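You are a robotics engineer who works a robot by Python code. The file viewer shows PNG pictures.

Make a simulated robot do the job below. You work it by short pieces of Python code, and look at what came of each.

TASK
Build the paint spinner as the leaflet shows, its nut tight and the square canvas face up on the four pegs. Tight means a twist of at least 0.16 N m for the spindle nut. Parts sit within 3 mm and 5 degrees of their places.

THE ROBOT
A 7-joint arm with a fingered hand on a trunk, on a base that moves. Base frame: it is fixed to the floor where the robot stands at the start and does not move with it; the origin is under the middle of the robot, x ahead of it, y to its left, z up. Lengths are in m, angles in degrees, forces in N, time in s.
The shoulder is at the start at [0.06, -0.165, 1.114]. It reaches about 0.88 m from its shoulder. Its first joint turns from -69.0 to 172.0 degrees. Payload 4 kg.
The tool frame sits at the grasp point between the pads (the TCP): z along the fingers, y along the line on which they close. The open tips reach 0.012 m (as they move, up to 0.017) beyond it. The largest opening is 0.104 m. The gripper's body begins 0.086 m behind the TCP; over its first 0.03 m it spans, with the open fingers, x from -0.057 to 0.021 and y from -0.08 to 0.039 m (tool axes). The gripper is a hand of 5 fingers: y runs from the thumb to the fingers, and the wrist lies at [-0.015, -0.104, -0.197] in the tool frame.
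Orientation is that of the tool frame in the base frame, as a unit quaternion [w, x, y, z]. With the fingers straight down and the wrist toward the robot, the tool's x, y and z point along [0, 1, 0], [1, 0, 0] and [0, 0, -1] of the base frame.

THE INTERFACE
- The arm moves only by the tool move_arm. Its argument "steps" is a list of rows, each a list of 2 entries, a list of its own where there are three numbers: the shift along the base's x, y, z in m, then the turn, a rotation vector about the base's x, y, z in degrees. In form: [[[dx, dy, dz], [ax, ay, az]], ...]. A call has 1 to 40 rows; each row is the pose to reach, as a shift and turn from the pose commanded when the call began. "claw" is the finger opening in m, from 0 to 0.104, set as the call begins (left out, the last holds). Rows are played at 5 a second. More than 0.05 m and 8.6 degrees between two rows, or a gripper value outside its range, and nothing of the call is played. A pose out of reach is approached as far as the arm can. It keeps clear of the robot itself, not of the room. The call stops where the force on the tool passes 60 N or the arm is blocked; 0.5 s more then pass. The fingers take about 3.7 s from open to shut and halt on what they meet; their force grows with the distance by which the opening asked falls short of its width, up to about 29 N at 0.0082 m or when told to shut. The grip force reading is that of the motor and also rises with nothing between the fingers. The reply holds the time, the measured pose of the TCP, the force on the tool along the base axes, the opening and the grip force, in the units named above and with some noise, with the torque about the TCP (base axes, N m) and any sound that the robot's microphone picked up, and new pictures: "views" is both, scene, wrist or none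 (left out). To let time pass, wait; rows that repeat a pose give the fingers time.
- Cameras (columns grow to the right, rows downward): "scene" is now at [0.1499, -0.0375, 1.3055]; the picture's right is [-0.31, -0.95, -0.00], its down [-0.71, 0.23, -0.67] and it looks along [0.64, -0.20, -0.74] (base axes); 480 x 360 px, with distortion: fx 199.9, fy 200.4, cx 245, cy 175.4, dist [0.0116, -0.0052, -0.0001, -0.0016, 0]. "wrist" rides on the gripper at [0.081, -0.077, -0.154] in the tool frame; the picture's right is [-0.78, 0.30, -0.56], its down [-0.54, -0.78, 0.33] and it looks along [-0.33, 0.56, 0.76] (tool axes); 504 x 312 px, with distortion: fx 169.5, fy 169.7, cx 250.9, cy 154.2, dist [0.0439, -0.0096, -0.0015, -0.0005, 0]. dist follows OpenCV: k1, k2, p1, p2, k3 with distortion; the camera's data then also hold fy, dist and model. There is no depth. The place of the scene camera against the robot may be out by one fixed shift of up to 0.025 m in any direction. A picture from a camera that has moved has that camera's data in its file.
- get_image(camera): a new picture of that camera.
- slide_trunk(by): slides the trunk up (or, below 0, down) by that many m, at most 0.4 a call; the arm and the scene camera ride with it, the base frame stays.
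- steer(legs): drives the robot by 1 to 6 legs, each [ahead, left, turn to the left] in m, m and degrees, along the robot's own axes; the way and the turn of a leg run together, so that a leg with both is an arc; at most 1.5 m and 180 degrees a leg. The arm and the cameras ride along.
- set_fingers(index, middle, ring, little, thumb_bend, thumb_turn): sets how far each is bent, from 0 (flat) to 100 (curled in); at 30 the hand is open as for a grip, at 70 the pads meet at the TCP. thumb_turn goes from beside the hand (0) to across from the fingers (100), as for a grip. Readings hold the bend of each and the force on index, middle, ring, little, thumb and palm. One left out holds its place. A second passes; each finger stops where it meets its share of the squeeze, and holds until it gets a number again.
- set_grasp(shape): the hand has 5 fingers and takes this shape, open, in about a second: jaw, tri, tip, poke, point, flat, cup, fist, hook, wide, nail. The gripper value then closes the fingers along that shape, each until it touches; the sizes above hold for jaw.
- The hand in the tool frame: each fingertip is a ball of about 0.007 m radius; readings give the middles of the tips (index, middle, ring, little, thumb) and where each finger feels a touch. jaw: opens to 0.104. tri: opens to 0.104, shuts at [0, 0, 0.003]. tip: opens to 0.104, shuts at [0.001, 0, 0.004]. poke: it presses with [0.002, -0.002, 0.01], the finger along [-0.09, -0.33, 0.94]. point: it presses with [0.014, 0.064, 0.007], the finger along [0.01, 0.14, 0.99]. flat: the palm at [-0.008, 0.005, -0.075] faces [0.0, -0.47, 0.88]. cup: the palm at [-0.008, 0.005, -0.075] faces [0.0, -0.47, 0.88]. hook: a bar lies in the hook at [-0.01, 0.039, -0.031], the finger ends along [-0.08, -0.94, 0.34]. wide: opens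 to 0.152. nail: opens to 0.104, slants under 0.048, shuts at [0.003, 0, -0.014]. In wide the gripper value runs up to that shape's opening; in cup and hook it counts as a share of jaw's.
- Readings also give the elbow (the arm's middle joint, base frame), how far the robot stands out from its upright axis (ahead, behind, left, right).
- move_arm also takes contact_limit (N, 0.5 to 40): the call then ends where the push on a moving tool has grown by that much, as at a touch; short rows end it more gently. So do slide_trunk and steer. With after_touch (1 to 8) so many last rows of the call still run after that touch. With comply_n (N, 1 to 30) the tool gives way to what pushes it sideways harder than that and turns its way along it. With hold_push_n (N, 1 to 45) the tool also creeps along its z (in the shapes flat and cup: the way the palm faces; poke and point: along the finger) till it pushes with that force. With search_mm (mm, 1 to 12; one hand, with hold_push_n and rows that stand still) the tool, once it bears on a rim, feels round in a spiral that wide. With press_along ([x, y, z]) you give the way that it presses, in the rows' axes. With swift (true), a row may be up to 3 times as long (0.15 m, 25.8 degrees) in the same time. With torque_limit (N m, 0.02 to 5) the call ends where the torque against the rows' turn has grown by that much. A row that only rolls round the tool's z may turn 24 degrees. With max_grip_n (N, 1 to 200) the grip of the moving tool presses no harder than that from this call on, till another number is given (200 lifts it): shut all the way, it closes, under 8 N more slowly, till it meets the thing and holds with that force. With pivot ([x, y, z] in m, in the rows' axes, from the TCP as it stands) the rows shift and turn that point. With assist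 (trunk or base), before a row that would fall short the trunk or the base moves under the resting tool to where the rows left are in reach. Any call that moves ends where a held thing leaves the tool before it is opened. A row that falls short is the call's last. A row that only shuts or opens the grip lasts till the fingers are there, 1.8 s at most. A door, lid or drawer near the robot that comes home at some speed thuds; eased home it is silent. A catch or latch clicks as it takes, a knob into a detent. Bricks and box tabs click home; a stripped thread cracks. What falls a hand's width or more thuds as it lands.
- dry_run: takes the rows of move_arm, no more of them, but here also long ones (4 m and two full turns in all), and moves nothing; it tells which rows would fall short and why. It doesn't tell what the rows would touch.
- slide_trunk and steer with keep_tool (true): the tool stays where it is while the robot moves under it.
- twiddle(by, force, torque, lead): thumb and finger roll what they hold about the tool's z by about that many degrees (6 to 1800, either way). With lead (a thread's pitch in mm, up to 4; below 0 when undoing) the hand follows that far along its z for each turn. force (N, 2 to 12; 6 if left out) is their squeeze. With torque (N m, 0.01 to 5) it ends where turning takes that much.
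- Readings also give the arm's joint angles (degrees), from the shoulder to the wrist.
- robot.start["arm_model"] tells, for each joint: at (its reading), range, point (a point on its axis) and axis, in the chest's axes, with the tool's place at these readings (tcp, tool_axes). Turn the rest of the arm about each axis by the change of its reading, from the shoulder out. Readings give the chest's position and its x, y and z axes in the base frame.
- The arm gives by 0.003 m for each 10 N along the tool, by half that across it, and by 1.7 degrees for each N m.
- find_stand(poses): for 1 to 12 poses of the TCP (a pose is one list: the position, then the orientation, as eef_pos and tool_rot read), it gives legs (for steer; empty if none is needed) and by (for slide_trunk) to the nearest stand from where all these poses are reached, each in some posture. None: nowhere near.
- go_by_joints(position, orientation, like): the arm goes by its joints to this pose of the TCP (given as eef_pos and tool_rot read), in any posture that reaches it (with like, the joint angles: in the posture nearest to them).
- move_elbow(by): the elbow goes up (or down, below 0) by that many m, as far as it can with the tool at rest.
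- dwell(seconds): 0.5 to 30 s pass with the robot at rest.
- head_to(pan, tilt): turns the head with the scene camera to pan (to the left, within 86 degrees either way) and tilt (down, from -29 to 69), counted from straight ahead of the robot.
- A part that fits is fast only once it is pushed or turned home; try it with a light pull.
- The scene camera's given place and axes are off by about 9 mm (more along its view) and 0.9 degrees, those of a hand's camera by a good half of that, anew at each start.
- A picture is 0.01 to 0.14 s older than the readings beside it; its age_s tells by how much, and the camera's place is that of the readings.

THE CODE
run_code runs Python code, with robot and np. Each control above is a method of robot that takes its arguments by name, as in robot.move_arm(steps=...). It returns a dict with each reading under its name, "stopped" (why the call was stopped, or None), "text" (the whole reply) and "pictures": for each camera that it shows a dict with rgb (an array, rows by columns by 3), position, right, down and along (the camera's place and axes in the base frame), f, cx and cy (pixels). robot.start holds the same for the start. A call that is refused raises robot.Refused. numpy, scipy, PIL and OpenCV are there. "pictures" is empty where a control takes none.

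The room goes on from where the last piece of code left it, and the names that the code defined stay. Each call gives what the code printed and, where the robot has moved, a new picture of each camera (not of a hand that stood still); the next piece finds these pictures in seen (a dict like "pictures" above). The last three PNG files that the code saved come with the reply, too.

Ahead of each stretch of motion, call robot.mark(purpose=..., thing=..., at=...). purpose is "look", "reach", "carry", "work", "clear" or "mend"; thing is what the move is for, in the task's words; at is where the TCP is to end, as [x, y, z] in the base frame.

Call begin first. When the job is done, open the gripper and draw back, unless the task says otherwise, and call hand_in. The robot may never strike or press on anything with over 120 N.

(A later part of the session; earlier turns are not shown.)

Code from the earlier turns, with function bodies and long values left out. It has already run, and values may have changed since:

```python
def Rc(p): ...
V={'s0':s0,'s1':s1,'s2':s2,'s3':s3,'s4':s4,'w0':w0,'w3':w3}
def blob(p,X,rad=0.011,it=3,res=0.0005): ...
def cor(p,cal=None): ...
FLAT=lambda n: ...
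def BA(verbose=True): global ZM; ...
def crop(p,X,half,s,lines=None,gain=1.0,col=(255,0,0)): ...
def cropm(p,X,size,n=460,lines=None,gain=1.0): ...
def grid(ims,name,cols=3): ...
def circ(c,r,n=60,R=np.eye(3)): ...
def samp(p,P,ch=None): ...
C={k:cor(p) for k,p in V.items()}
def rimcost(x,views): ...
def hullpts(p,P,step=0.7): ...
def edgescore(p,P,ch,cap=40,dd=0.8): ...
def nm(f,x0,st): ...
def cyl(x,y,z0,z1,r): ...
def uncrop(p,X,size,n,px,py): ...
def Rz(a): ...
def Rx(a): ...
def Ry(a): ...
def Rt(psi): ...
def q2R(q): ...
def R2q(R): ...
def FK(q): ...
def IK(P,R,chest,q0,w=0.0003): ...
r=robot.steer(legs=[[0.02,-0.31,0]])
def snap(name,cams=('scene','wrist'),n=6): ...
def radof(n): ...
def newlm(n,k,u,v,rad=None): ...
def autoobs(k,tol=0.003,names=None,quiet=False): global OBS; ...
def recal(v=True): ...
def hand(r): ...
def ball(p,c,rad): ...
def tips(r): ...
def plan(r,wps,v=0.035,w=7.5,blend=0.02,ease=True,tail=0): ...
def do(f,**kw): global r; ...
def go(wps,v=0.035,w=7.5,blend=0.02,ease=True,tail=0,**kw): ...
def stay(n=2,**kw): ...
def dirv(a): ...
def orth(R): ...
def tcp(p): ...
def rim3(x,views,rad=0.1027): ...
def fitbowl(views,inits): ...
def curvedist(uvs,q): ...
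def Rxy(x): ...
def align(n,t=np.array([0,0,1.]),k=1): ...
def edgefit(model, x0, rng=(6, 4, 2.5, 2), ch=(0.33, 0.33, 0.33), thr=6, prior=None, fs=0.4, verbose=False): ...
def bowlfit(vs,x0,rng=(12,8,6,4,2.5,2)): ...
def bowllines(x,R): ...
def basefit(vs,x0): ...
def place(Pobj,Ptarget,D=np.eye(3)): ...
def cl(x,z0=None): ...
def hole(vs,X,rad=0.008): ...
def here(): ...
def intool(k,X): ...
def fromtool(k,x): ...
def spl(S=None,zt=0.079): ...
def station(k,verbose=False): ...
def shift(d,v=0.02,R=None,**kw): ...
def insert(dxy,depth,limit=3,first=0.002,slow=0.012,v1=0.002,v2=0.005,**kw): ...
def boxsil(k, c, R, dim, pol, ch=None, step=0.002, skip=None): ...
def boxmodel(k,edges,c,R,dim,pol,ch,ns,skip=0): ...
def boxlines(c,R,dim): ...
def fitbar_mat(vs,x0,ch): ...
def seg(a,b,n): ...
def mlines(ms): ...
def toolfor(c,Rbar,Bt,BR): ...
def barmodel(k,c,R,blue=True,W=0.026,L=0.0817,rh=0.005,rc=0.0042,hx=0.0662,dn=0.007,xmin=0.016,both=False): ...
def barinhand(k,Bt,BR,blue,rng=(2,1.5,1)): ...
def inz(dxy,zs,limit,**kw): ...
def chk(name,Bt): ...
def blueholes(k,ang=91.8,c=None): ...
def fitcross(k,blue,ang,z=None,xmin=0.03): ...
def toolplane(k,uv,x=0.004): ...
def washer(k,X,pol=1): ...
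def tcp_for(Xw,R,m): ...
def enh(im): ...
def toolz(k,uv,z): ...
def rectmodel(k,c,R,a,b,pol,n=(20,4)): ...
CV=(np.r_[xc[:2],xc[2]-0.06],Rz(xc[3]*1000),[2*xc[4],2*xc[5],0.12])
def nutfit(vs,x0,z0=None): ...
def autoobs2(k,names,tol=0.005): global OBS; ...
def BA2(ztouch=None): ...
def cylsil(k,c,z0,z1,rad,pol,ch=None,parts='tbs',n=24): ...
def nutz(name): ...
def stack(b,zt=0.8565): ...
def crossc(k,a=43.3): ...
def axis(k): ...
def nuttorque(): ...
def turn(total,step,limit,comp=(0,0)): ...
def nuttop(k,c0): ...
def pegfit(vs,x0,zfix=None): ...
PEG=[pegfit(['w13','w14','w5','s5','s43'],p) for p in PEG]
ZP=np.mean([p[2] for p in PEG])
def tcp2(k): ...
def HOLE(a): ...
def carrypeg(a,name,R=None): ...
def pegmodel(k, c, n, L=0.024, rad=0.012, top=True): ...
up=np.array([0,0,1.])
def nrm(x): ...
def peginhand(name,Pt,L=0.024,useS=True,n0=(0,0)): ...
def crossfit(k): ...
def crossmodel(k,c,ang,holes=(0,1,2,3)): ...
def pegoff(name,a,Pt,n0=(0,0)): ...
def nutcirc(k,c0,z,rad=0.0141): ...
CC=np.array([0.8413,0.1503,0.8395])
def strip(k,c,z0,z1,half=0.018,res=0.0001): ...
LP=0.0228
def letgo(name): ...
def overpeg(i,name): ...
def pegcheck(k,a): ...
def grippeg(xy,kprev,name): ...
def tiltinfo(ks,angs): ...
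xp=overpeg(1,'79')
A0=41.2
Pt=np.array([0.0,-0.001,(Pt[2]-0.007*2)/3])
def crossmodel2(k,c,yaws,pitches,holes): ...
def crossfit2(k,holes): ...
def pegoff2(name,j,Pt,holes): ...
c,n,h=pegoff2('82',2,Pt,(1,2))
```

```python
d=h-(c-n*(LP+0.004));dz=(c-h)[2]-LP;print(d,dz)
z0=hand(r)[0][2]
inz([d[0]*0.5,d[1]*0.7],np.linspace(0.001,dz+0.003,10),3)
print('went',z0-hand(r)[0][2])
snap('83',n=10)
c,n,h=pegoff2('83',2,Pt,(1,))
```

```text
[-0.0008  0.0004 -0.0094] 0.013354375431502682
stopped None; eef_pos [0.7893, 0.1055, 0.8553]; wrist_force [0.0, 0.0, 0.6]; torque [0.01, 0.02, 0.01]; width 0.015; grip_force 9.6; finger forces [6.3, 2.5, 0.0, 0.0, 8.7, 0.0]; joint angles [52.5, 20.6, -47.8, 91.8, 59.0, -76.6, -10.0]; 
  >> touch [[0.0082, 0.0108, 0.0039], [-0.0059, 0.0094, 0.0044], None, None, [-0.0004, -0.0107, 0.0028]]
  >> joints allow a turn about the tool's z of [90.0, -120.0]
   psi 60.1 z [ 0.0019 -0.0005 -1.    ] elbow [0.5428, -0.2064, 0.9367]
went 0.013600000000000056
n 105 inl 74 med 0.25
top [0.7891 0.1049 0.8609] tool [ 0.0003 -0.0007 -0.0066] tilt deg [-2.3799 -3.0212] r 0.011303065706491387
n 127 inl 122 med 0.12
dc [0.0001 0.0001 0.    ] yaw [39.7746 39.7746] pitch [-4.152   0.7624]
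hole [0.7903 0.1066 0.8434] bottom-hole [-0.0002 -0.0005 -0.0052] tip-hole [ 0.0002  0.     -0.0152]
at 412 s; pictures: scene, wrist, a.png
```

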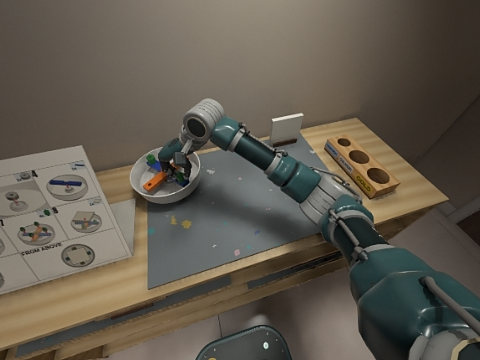

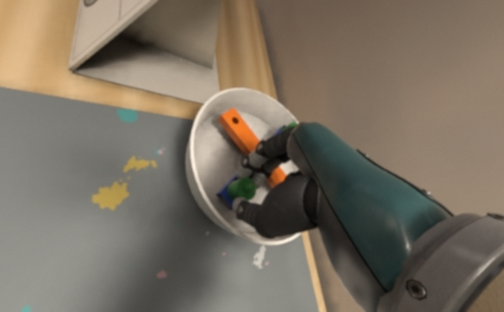

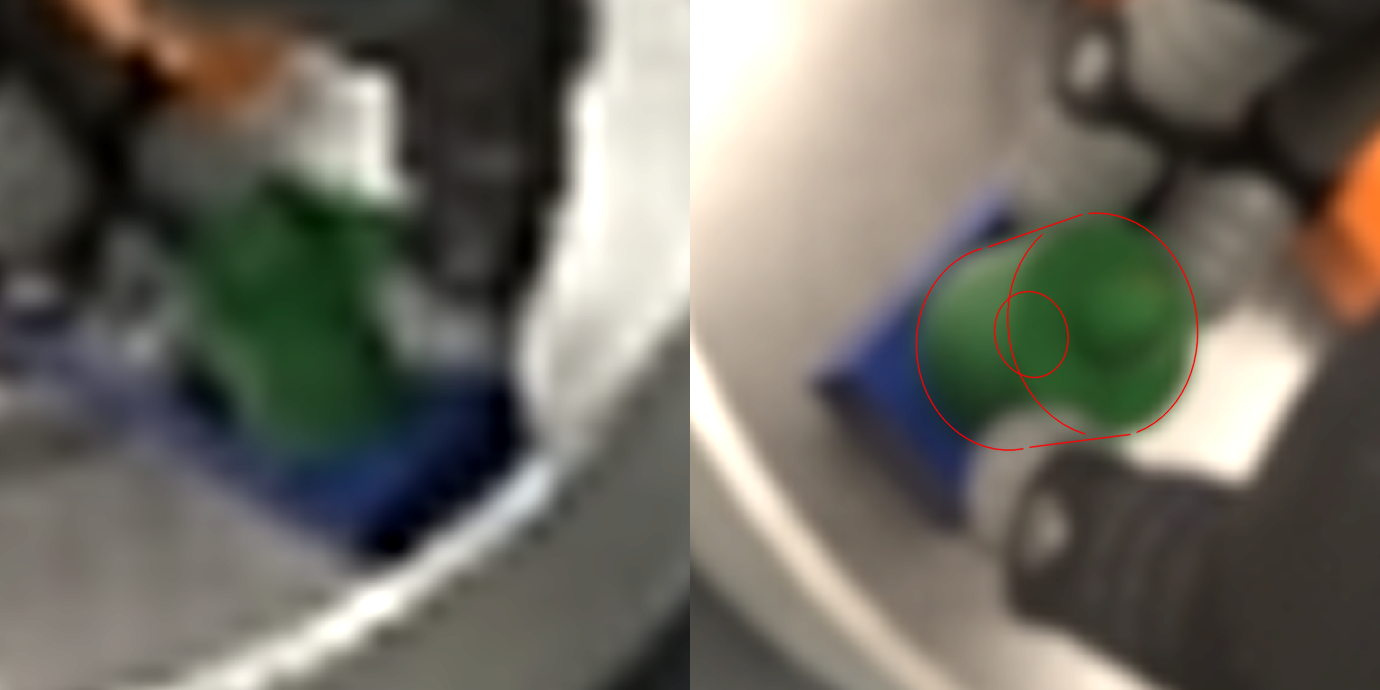

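```python
letgo('84')
grid([cropm(C[kk],np.r_[CC[:2],0.85],0.2,690,None,1.5) for kk in ('s84','w84')],'a.png',2)
```

```text
stopped None; eef_pos [0.7893, 0.1054, 0.8551]; wrist_force [0.2, 0.2, 0.7]; torque [0.0, 0.0, 0.02]; width 0.0315; grip_force 0.0; finger forces [0.0, 0.0, 0.1, 0.0, 0.1, 0.1]; joint angles [52.5, 20.6, -47.8, 91.8, 59.0, -76.6, -10.0]; 
  >> mean force [0.05, 0.11, 0.24]
  >> joints allow a turn about the tool's z of [90.0, -120.0]
   psi 60.1 z [-0.0005 -0.0019 -1.    ] elbow [0.5428, -0.2064, 0.9367]
stopped None; eef_pos [0.7906, 0.1069, 0.9002]; wrist_force [-0.5, -0.3, 0.0]; torque [-0.01, 0.0, 0.0]; width 0.0315; grip_force 0.0; finger forces [0.0, 0.1, 0.0, 0.1, 0.1, 0.1]; joint angles [56.7, 20.0, -46.3, 92.8, 61.2, -81.1, -7.9]; 
  >> joints allow a turn about the tool's z of [190.0, -110.0]
   psi 60.1 z [-0.0005 -0.0019 -1.    ] elbow [0.5575, -0.2042, 0.9586]
at 415 s; pictures: scene, wrist, a.png
```

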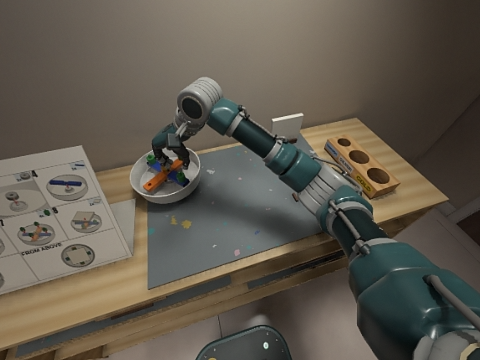

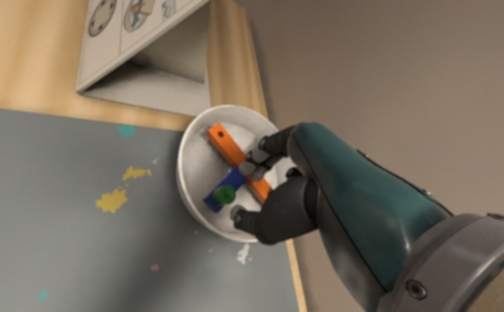

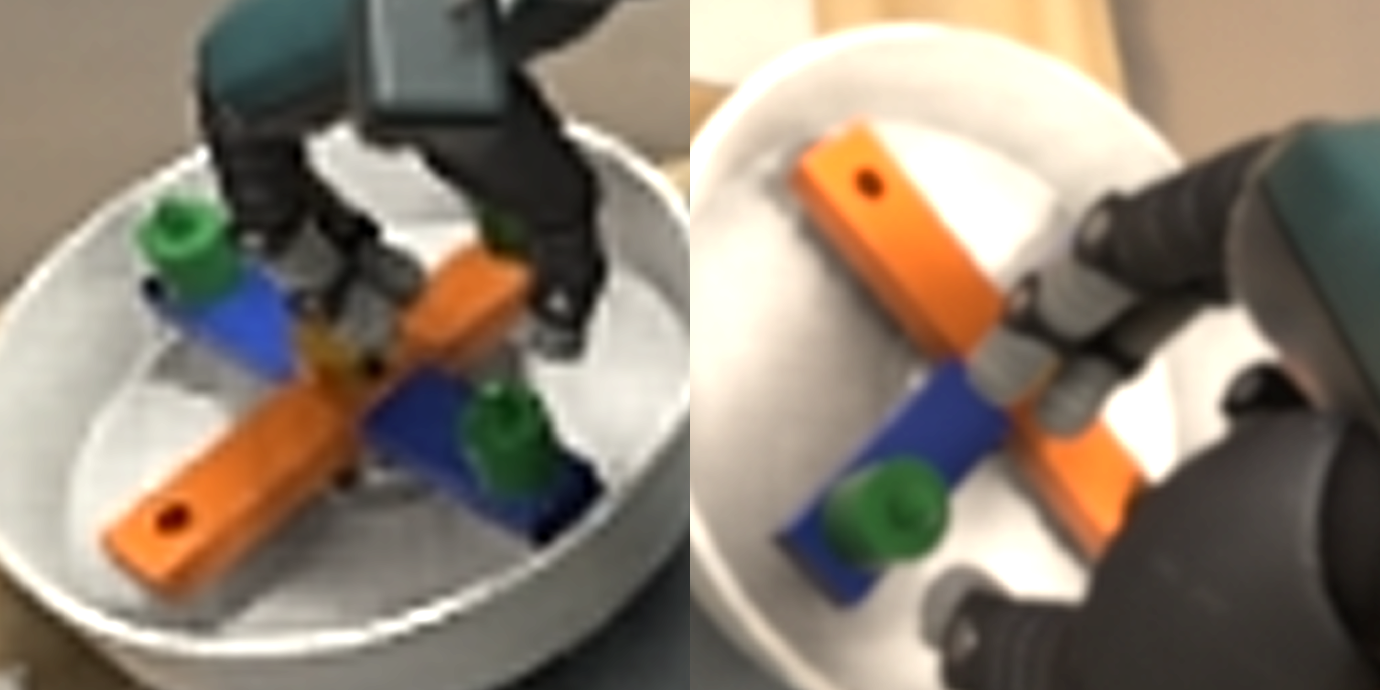

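```python
H,y,p=crossfit2('w84',(1,));print(H)
A0=float(np.mean(y));print(A0)
pegcheck('w84',A0+180)
xp=overpeg(3,'85')
grid([cropm(C[kk],np.r_[PEG[3][:2],0.80],0.1,690,mlines(pegmodel(kk,np.r_[xp[:2],ZP],up,LP,xp[2])) if kk[0]=='w' else None,1.5) for kk in ('s85','w85')],'a.png',2)
```

```text
n 134 inl 121 med 0.13
dc [-0.0005  0.     -0.0001] yaw [37.7479 37.8413] pitch [-5.4599 -1.9006]
[array([0.8911, 0.1892, 0.8337]), array([0.7986, 0.2011, 0.8377]), array([0.7872, 0.1088, 0.8462]), array([0.8796, 0.0969, 0.8421])]
37.79462289625903
n 102 inl 81 med 0.19
cross [0.8385 0.1483] 39.01587356035353 vs bowl [-0.0008  0.0002] z 0.8397390725157449
n 101 inl 90 med 0.24
w84 217.79462289625903 top-hole [ 0.0015 -0.0015] bottom-hole [ 0.0023 -0.001 ] tilt [-2.1955 -1.3213]
stopped None; eef_pos [0.5908, -0.3524, 0.8311]; wrist_force [-0.5, 0.0, 0.6]; torque [-0.01, 0.01, 0.01]; width 0.0341; grip_force 0.1; finger forces [0.0, 0.0, 0.1, 0.0, 0.0, 0.0]; joint angles [15.1, 103.2, -44.5, 101.2, 142.2, -47.1, -85.2]; 
  >> joints allow a turn about the tool's z of [80.0, -130.0]
   psi 59.6 z [-0.0009  0.0044 -1.    ] elbow [0.2745, -0.4347, 1.1921]
n 100 inl 73 med 0.34
[ 0.5946 -0.3503  0.0113] [ 0.5922 -0.3525  0.8088  0.0122] [ 0.5924 -0.3522  0.8324]
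at 419 s; pictures: scene, wrist, a.png
```

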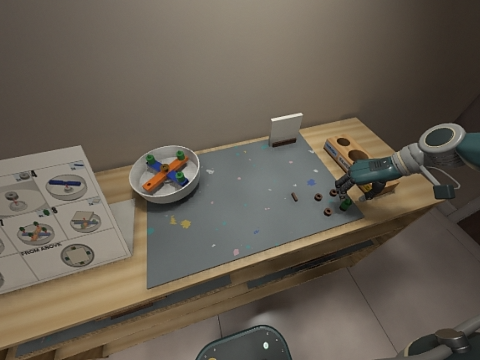

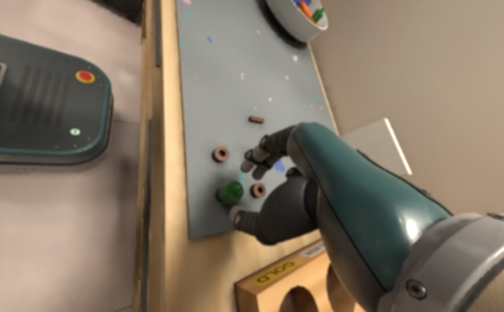

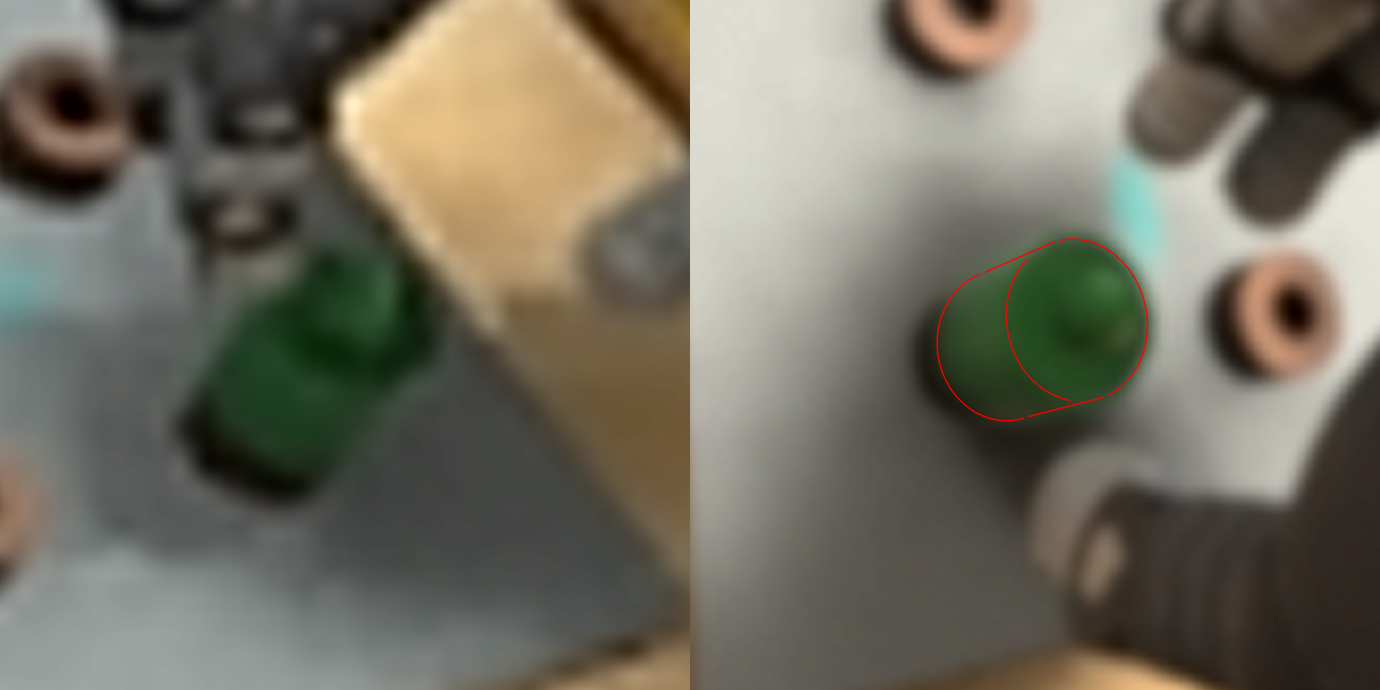

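```python
Pt=grippeg((PEG[3][:2]+xp[:2])/2,'w85','86')
cc,aa=crossfit('s86');print(cc,aa)
grid([cropm(C['s86'],np.r_[CC[:2],0.85],0.2,690,None,1.5),cropm(C['w86'],np.r_[PEG[3][:2],0.80],0.1,690,None,1.5)],'a.png',2)
```

```text
d [ 0.0018  0.0009 -0.0293]
stopped None; eef_pos [0.5936, -0.3521, 0.8027]; wrist_force [0.2, -0.1, -0.6]; torque [-0.01, -0.02, 0.02]; width 0.0341; grip_force 0.1; finger forces [0.0, 0.0, 0.1, 0.1, 0.0, 0.0]; joint angles [14.0, 99.3, -45.1, 99.2, 139.7, -45.6, -85.7]; 
  >> joints allow a turn about the tool's z of [80.0, -130.0]
   psi 59.6 z [-0.0009  0.0044 -1.    ] elbow [0.2813, -0.4386, 1.1679]
stopped None; eef_pos [0.5937, -0.3521, 0.8027]; wrist_force [-0.1, 0.5, 0.7]; torque [0.02, 0.0, 0.01]; width 0.0151; grip_force 9.5; finger forces [5.5, 3.4, 0.0, 0.1, 8.8, 0.0]; joint angles [14.0, 99.3, -45.1, 99.2, 139.7, -45.6, -85.7]; 
  >> mean force [-0.14, 0.42, 0.14]
  >> touch [[0.0073, 0.0124, 0.0053], [-0.0056, 0.0099, 0.0045], None, None, [0.0004, -0.0113, 0.0022]]
  >> joints allow a turn about the tool's z of [80.0, -130.0]
   psi 59.6 z [-0.0009  0.0044 -1.    ] elbow [0.2813, -0.4386, 1.1679]
[[0.0097, 0.0155, 0.0034], [-0.0091, 0.0132, 0.0036], [-0.0251, -0.0064, -0.0618], [-0.0361, -0.008, -0.0683], [-0.0012, -0.0157, 0.0036]]
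peg in tool [ 0.0006  0.0001 -0.0064]
n 176 inl 99 med 0.38
cross [0.8407 0.1477] 38.70420846281481 vs bowl [ 0.0015 -0.0013] z 0.8393919086050303
[0.8407 0.1477 0.8394] 38.70420846281481
at 422 s; pictures: scene, wrist, a.png
```

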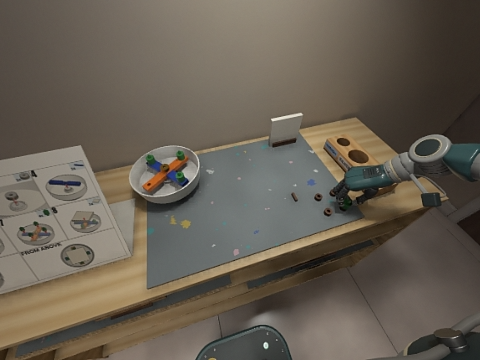

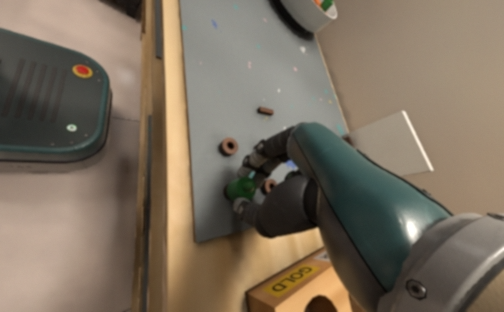

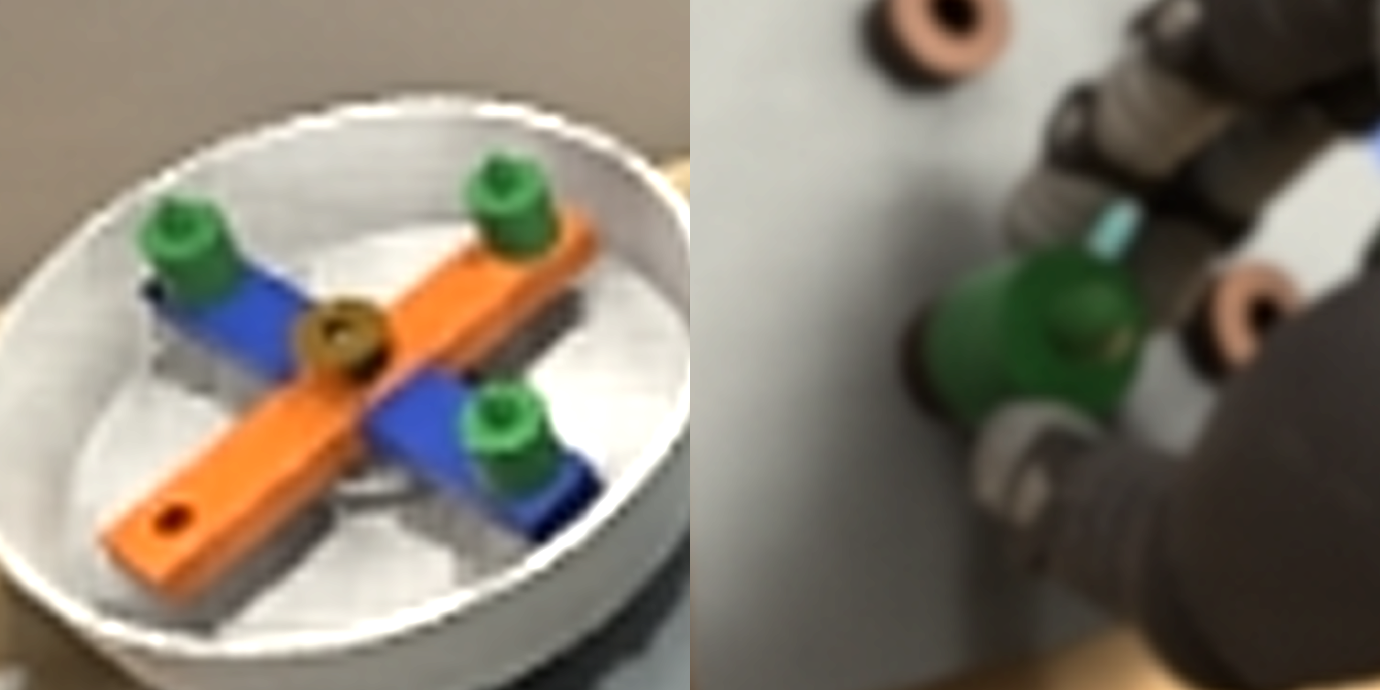

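```python
T=HOLE(A0+90)+[0,0,0.017];print(T)
L=[seg([0.627,0.266,0.768],[0.777,0.266,1.028]),seg([0.627,0.266,0.772],[0.90,0.266,0.772])]
grid([cropm(C[kk],np.array([0.78,0.27,0.87]),0.45,690,L,1.3) for kk in ('s86','w84')],'a.png',2)
```

```text
[0.8009 0.2025 0.8565]
Traceback (most recent call last):
  File "code113", line 2, in <module>
    L=[seg([0.627,0.266,0.768],[0.777,0.266,1.028]),seg([0.627,0.266,0.772],[0.90,0.266,0.772])]
       ~~~^^^^^^^^^^^^^^^^^^^^^^^^^^^^^^^^^^^^^^^^^
TypeError: seg() missing 1 required positional argument: 'n'
at 422 s; pictures: none, as the robot has not moved
```

```python
L=[seg(np.array([0.627,0.266,0.768]),np.array([0.777,0.266,1.028]),10),seg(np.array([0.627,0.266,0.772]),np.array([0.90,0.266,0.772]),10)]
grid([cropm(C[kk],np.array([0.78,0.27,0.87]),0.45,690,L,1.3) for kk in ('s86','w84')],'a.png',2)
```

```text
at 422 s; pictures: a.png
```

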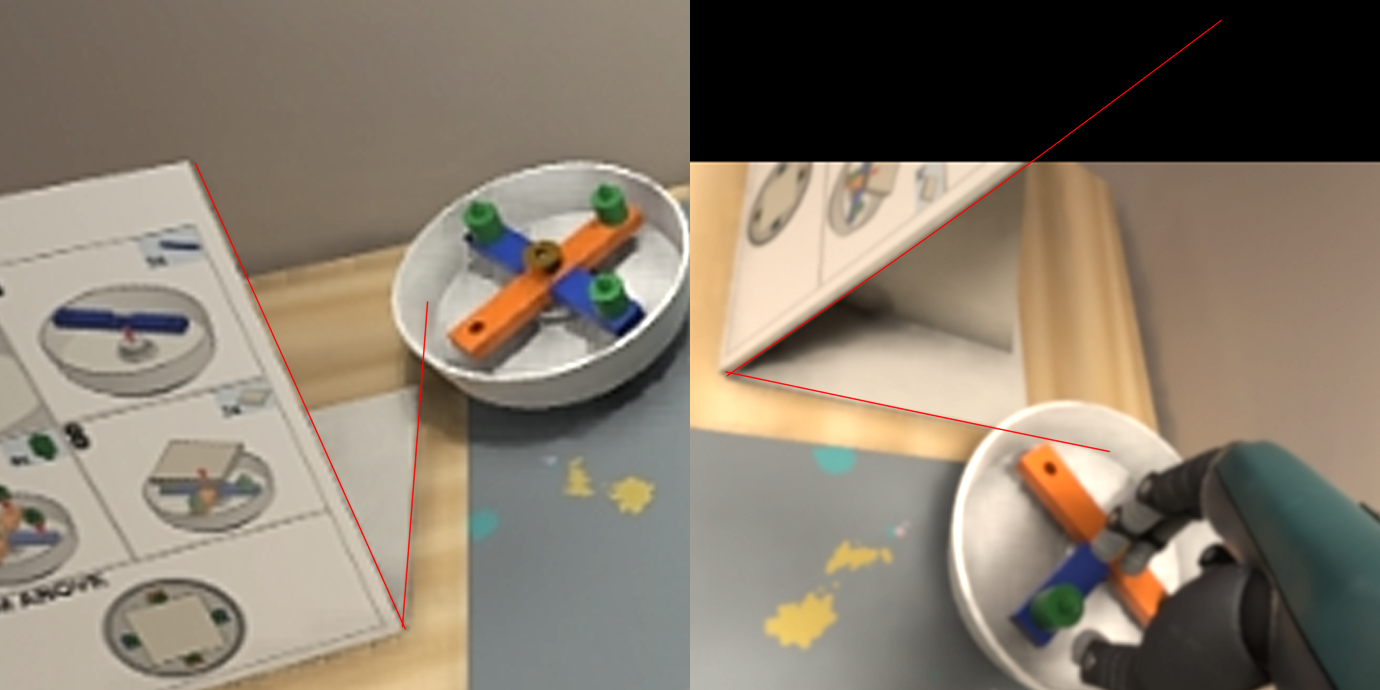

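```python
CC=np.array([0.8395,0.1490,0.8395])
carrypeg(A0+90,'87')
Pt=np.array([0.0003,-0.0005,-0.0066])
c,n,h=pegoff2('87',1,Pt,(1,))
```

```text
stopped None; eef_pos [0.8008, 0.2015, 0.8834]; wrist_force [0.8, -0.1, -1.3]; torque [-0.02, -0.01, -0.02]; width 0.0161; grip_force 9.8; finger forces [6.6, 3.1, 0.0, 0.0, 8.9, 0.1]; joint angles [60.4, 8.1, -53.5, 82.1, 55.6, -75.8, -3.7]; 
  >> touch [[0.0067, 0.0125, 0.0038], [-0.0042, 0.0095, 0.0039], None, None, [-0.0002, -0.0108, 0.0019]]
  >> joints allow a turn about the tool's z of [140.0, -80.0]
   psi 60.0 z [ 0.  0. -1.] elbow [0.5801, -0.1341, 0.9692]
[[0.0083, 0.0159, 0.0036], [-0.0091, 0.0127, 0.0026], [-0.0248, -0.0036, -0.0648], [-0.0373, -0.0057, -0.0704], [-0.0012, -0.0157, 0.0036]]
n 102 inl 82 med 0.23
top [0.8007 0.2035 0.8899] tool [ 0.0002  0.0002 -0.0066] tilt deg [-1.0261 -0.8833] r 0.011348549172452838
n 99 inl 90 med 0.14
dc [-0.0001 -0.001  -0.0003] yaw [39.2274 39.4191] pitch [-0.8945  0.6199]
hole [0.7985 0.2002 0.8397] bottom-hole [0.0026 0.0037 0.0274] tip-hole [0.0028 0.0039 0.0174]
at 428 s; pictures: scene, wrist, a.png
```

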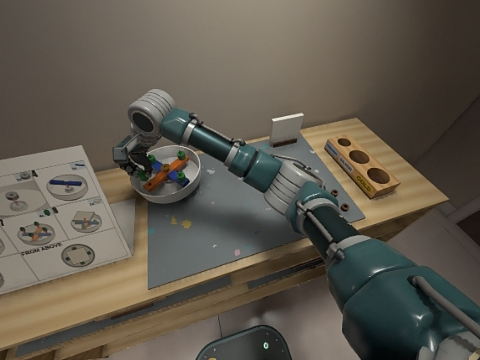

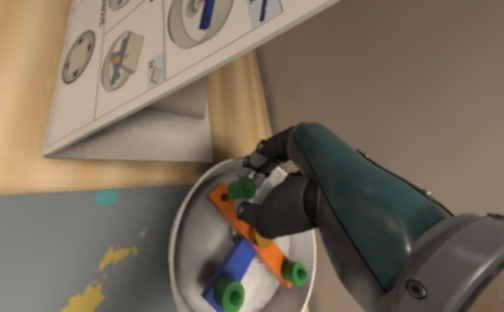

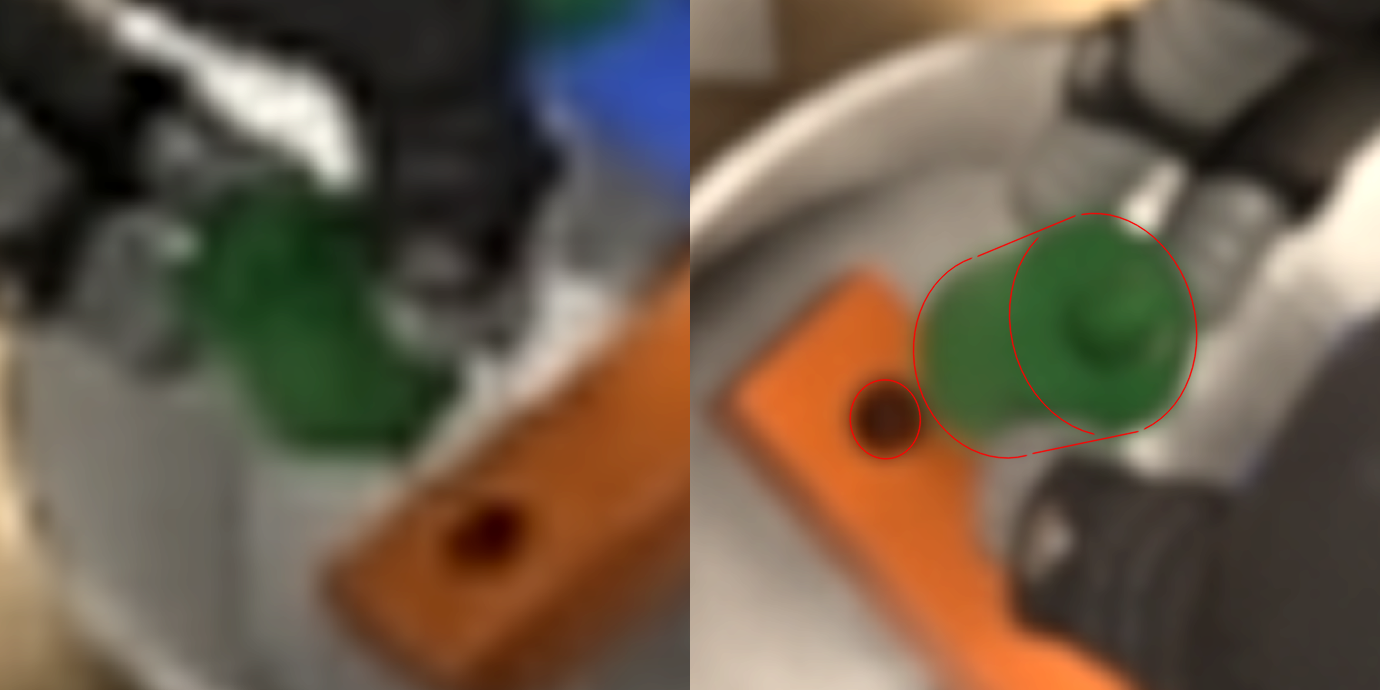

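```python
do(robot.move_arm,steps=[[[-0.0022*s,-0.0030*s,-z],[0,0,0]] for s,z in ((0.6,0.004),(1,0.008),(1,0.0115),(1,0.0125))])
snap('88',n=10)
c,n,h=pegoff2('88',1,Pt,())
```

```text
stopped None; eef_pos [0.7979, 0.2003, 0.8709]; wrist_force [0.1, -0.5, 0.1]; torque [-0.01, -0.01, 0.04]; width 0.0161; grip_force 9.7; finger forces [6.5, 3.2, 0.0, 0.0, 8.9, 0.1]; joint angles [58.9, 8.8, -53.9, 83.0, 55.0, -75.0, -3.6]; 
  >> touch [[0.0074, 0.0125, 0.0036], [-0.0053, 0.0101, 0.0038], None, None, [-0.0003, -0.0107, 0.0014]]
  >> joints allow a turn about the tool's z of [100.0, -80.0]
   psi 60.0 z [ 0.  0. -1.] elbow [0.5733, -0.138, 0.9601]
n 100 inl 69 med 0.3
top [0.7958 0.2015 0.8783] tool [ 0.0013  0.     -0.0066] tilt deg [-4.336   0.0013] r 0.011312677471696132
n 50 inl 49 med 0.02
dc [0.0001 0.     0.    ] yaw [40.138  40.1301] pitch [-0.5354  1.4867]
hole [0.7973 0.1996 0.8416] bottom-hole [0.0002 0.0019 0.0139] tip-hole [0.001  0.0019 0.0039]
at 430 s; pictures: scene, wrist, a.png
```

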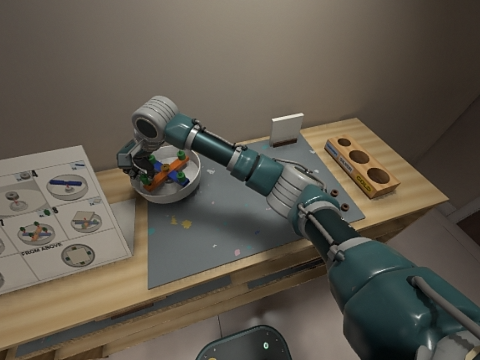

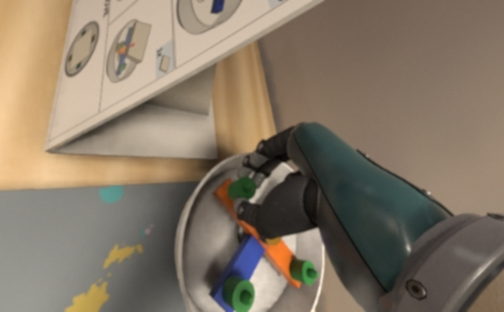

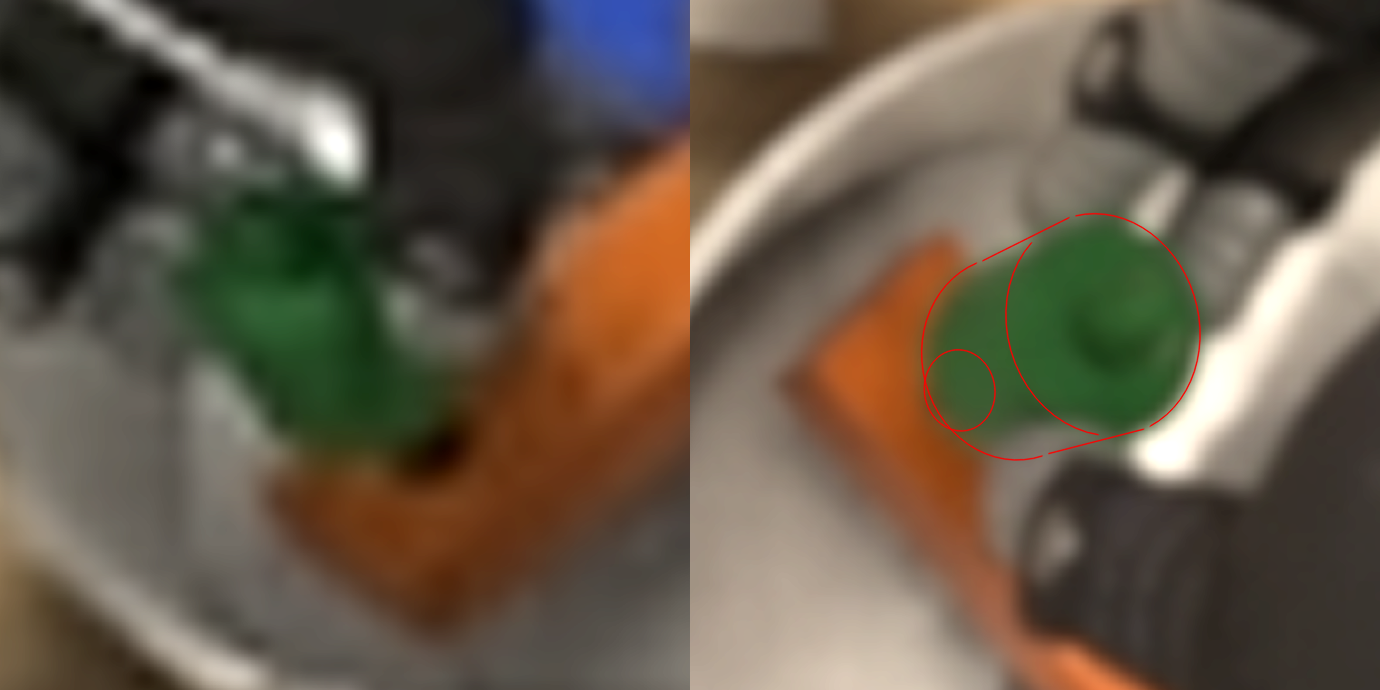

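```python
H7,_,_=crossfit2('w87',(1,));b7=station('w87');b8=station('w88')
h8=H7[1]-b7+b8
c7,n7=peginhand('87',Pt,LP,False)
tip8=fromtool('w88',intool('w87',c7-n7*(LP+0.006)))
print(b7,b8,h8,tip8,tip8-h8)
print(tcp(V['w87'])[0],tcp(V['w88'])[0])
for k in ('w87','w88'):
    for a in (A0+180,A0+270): 
        c_,n_=pegcheck(k,a);print(c_)
```

```text
n 99 inl 90 med 0.14
dc [-0.0001 -0.001  -0.0003] yaw [39.2274 39.4191] pitch [-0.8945  0.6199]
n 102 inl 82 med 0.23
top [0.8007 0.2035 0.8899] tool [ 0.0002  0.0002 -0.0066] tilt deg [-1.0261 -0.8833] r 0.011348549172452838
[0.8402 0.1493 0.8508] [0.8394 0.1483 0.8514] [0.7977 0.1991 0.8403] [0.7973 0.2016 0.8495] [-0.0004  0.0024  0.0092]
[0.8009 0.2033 0.8833] [0.7969 0.2009 0.8716]
n 79 inl 59 med 0.24
cross [0.8403 0.1488] 38.96243161034439 vs bowl [ 0.0001 -0.0005] z 0.838985687519364
n 89 inl 85 med 0.13
w87 217.79462289625903 top-hole [ 0.0004 -0.0011] bottom-hole [ 0.0012 -0.0015] tilt [-2.0598  1.0363]
[0.7894 0.1062 0.8618]
n 79 inl 59 med 0.24
cross [0.8403 0.1488] 38.96243161034439 vs bowl [ 0.0001 -0.0005] z 0.838985687519364
n 102 inl 90 med 0.13
w87 307.79462289625906 top-hole [0.0006 0.0011] bottom-hole [0.0024 0.0002] tilt [-4.4982  2.0972]
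[0.8825 0.0986 0.8618]
n 68 inl 44 med 0.31
cross [0.8403 0.1486] 39.20994756170952 vs bowl [0.0009 0.0003] z 0.8395928089276263
n 90 inl 77 med 0.22
w88 217.79462289625903 top-hole [ 0.0003 -0.0008] bottom-hole [ 0.0012 -0.0012] tilt [-2.2008  0.9052]
[0.7894 0.1061 0.8624]
n 68 inl 44 med 0.31
cross [0.8403 0.1486] 39.20994756170952 vs bowl [0.0009 0.0003] z 0.8395928089276263
n 103 inl 89 med 0.14
w88 307.79462289625906 top-hole [0.0005 0.001 ] bottom-hole [0.0025 0.0004] tilt [-5.0769  1.4747]
[0.8825 0.0985 0.8624]
at 430 s; pictures: none, as the robot has not moved
```

```python
z0=hand(r)[0][2]
inz([0.0003,-0.0016],np.linspace(0.001,0.0165,10),3)
print('went',z0-hand(r)[0][2])
snap('89',n=10)
c,n,h=pegoff2('89',1,Pt,())
```

```text
stopped None; eef_pos [0.798, 0.1984, 0.8551]; wrist_force [0.4, 0.5, 0.0]; torque [-0.04, 0.0, 0.0]; width 0.0161; grip_force 9.7; finger forces [7.2, 3.0, 0.1, 0.0, 9.4, 0.0]; joint angles [57.4, 9.3, -54.3, 82.6, 54.3, -73.3, -4.7]; 
  >> touch [[0.007, 0.0115, 0.0046], [-0.0047, 0.0087, 0.0041], None, None, [-0.0006, -0.0115, 0.0019]]
  >> joints allow a turn about the tool's z of [100.0, -80.0]
   psi 60.0 z [ 0.  0. -1.] elbow [0.5723, -0.1412, 0.9533]
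went 0.015800000000000036
n 103 inl 84 med 0.25
top [0.796  0.197  0.8612] tool [ 0.0004 -0.0007 -0.0066] tilt deg [-3.3223 -2.7072] r 0.011539941547856702
n 58 inl 52 med 0.04
dc [ 0. -0.  0.] yaw [32.6426 32.6422] pitch [ -7.3424 -13.0166]
hole [0.8053 0.2039 0.8241] bottom-hole [-0.008  -0.0058  0.0144] tip-hole [-0.0074 -0.0053  0.0044]
at 432 s; pictures: scene, wrist, a.png
```

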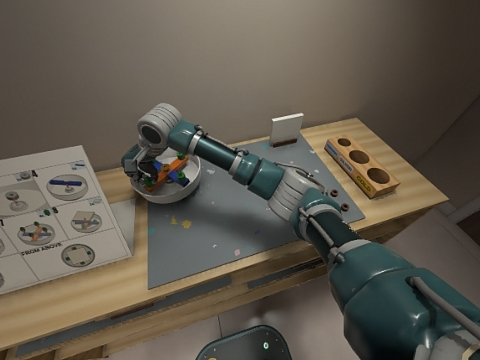

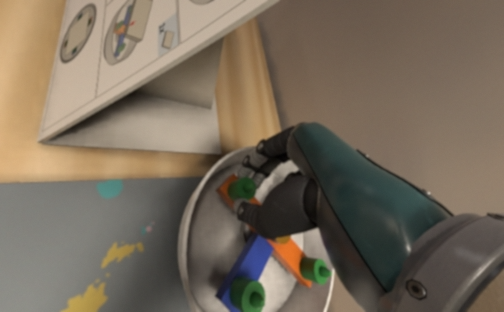

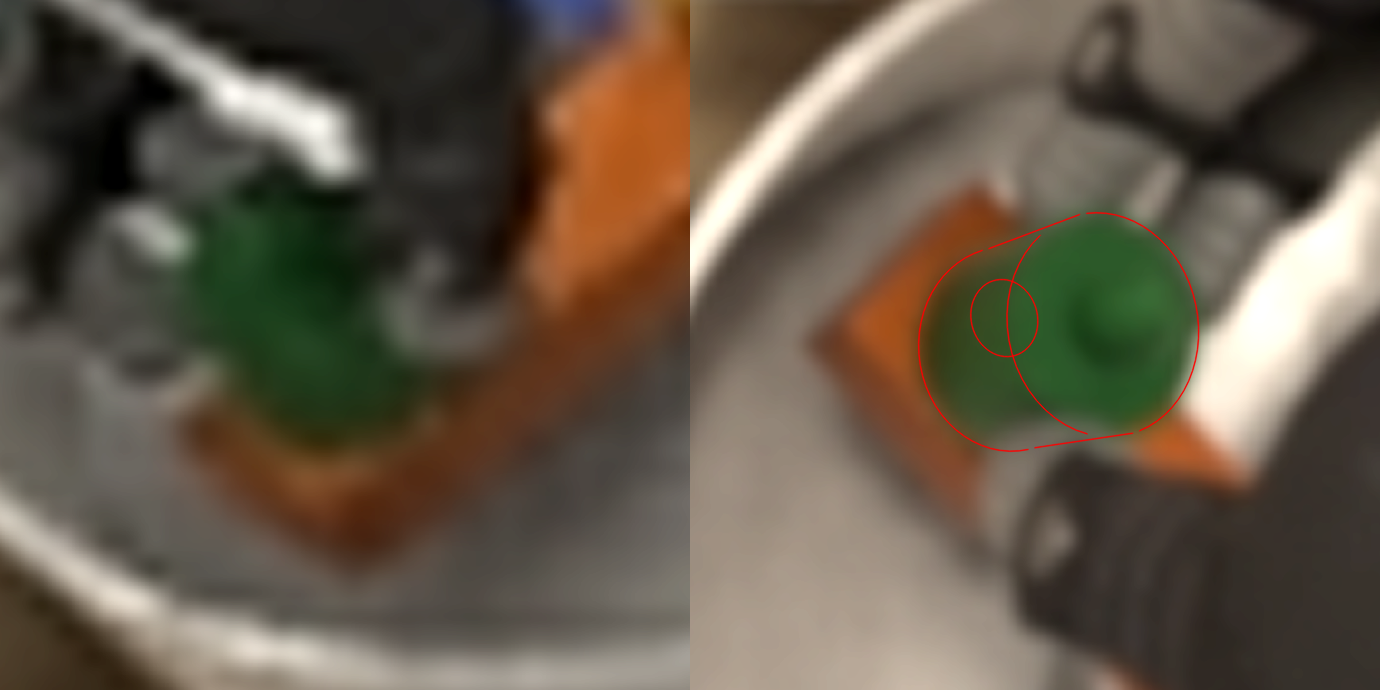

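```python
grid([cropm(C[kk],np.r_[CC[:2],0.85],0.2,560,[circ(H7[1],0.005),circ(H7[3]+[0,0,LP],0.011),circ(H7[2]+[0,0,LP],0.011)],1.5) for kk in ('s88','s89','w88','w89')],'a.png',2)
for a in (A0+180,A0+270): 
    c_,n_=pegcheck('w89',a);print(c_)
print(station('w89'))
```

```text
n 67 inl 43 med 0.37
cross [0.8386 0.1489] 41.2752315833148 vs bowl [-0.0011  0.0001] z 0.8386937562476655
n 81 inl 76 med 0.16
w89 217.79462289625903 top-hole [ 0.0001 -0.0004] bottom-hole [ 0.0008 -0.0008] tilt [-1.7406  1.1638]
[0.7891 0.105  0.8615]
n 67 inl 43 med 0.37
cross [0.8386 0.1489] 41.2752315833148 vs bowl [-0.0011  0.0001] z 0.8386937562476655
n 103 inl 93 med 0.17
w89 307.79462289625906 top-hole [ 0.0018 -0.0007] bottom-hole [ 0.0036 -0.0017] tilt [-4.626   2.5132]
[0.8839 0.0986 0.8615]
[0.8397 0.1488 0.8505]
at 432 s; pictures: a.png
```

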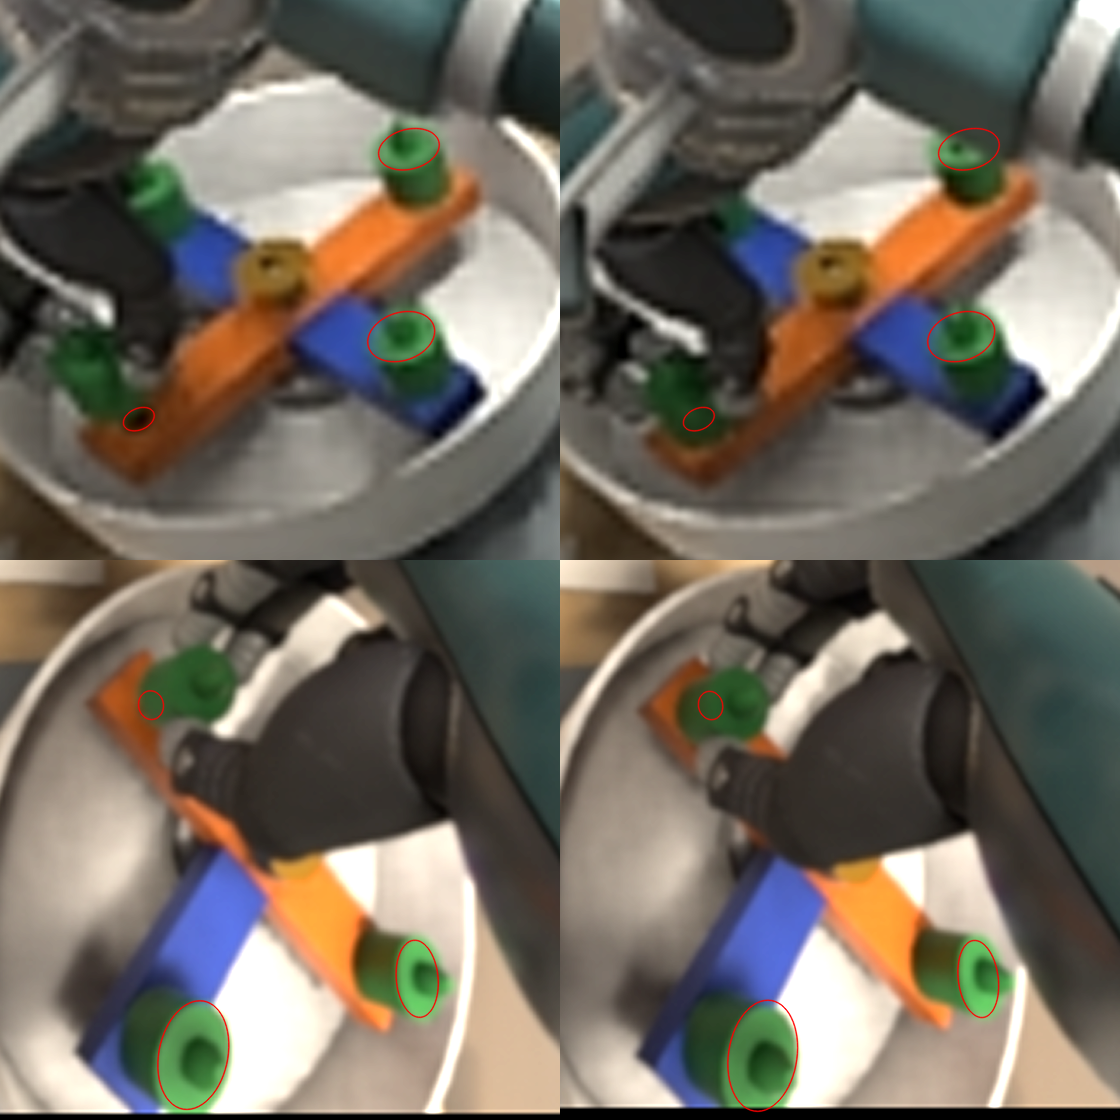

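```python
letgo('90')
grid([cropm(C[kk],np.r_[CC[:2],0.85],0.22,690,None,1.5) for kk in ('s90','w90')],'a.png',2)
print(CV)
c0=CV[0]
grid([cropm(C[kk],np.array(c0),0.22,600,None,1.3) for kk in ('s90','s86','w85','w86')],'b.png',2)
grid([cropm(C[kk],np.array([0.665,0.32,0.84]),0.22,690,None,1.5) for kk in ('s90','w90')],'c.png',2)
```

```text
stopped None; eef_pos [0.7979, 0.1985, 0.8553]; wrist_force [0.3, 0.0, 0.4]; torque [0.01, 0.0, -0.01]; width 0.0329; grip_force 0.0; finger forces [0.0, 0.0, 0.0, 0.1, 0.0, 0.0]; joint angles [57.4, 9.3, -54.3, 82.6, 54.4, -73.3, -4.7]; 
  >> mean force [0.17, -0.19, 0.25]
  >> joints allow a turn about the tool's z of [100.0, -80.0]
   psi 60.0 z [ 0.  0. -1.] elbow [0.5723, -0.1412, 0.9533]
stopped None; eef_pos [0.7988, 0.1968, 0.9014]; wrist_force [-1.3, -0.6, -0.5]; torque [0.01, 0.01, -0.02]; width 0.0329; grip_force 0.0; finger forces [0.1, 0.1, 0.0, 0.0, 0.0, 0.0]; joint angles [61.4, 8.6, -52.5, 83.5, 56.4, -77.8, -3.1]; 
  >> joints allow a turn about the tool's z of [90.0, -80.0]
   psi 60.0 z [ 0.  0. -1.] elbow [0.5795, -0.1379, 0.9767]
(array([ 0.9249, -0.2912,  0.8339]), array([[-0.029 , -0.9996,  0.    ],
       [ 0.9996, -0.029 ,  0.    ],
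       [ 0.    ,  0.    ,  1.    ]]), [np.float64(0.12069786184511726), np.float64(0.017217133029738912), 0.12])
at 435 s; pictures: scene, wrist, a.png, b.png, c.png
```

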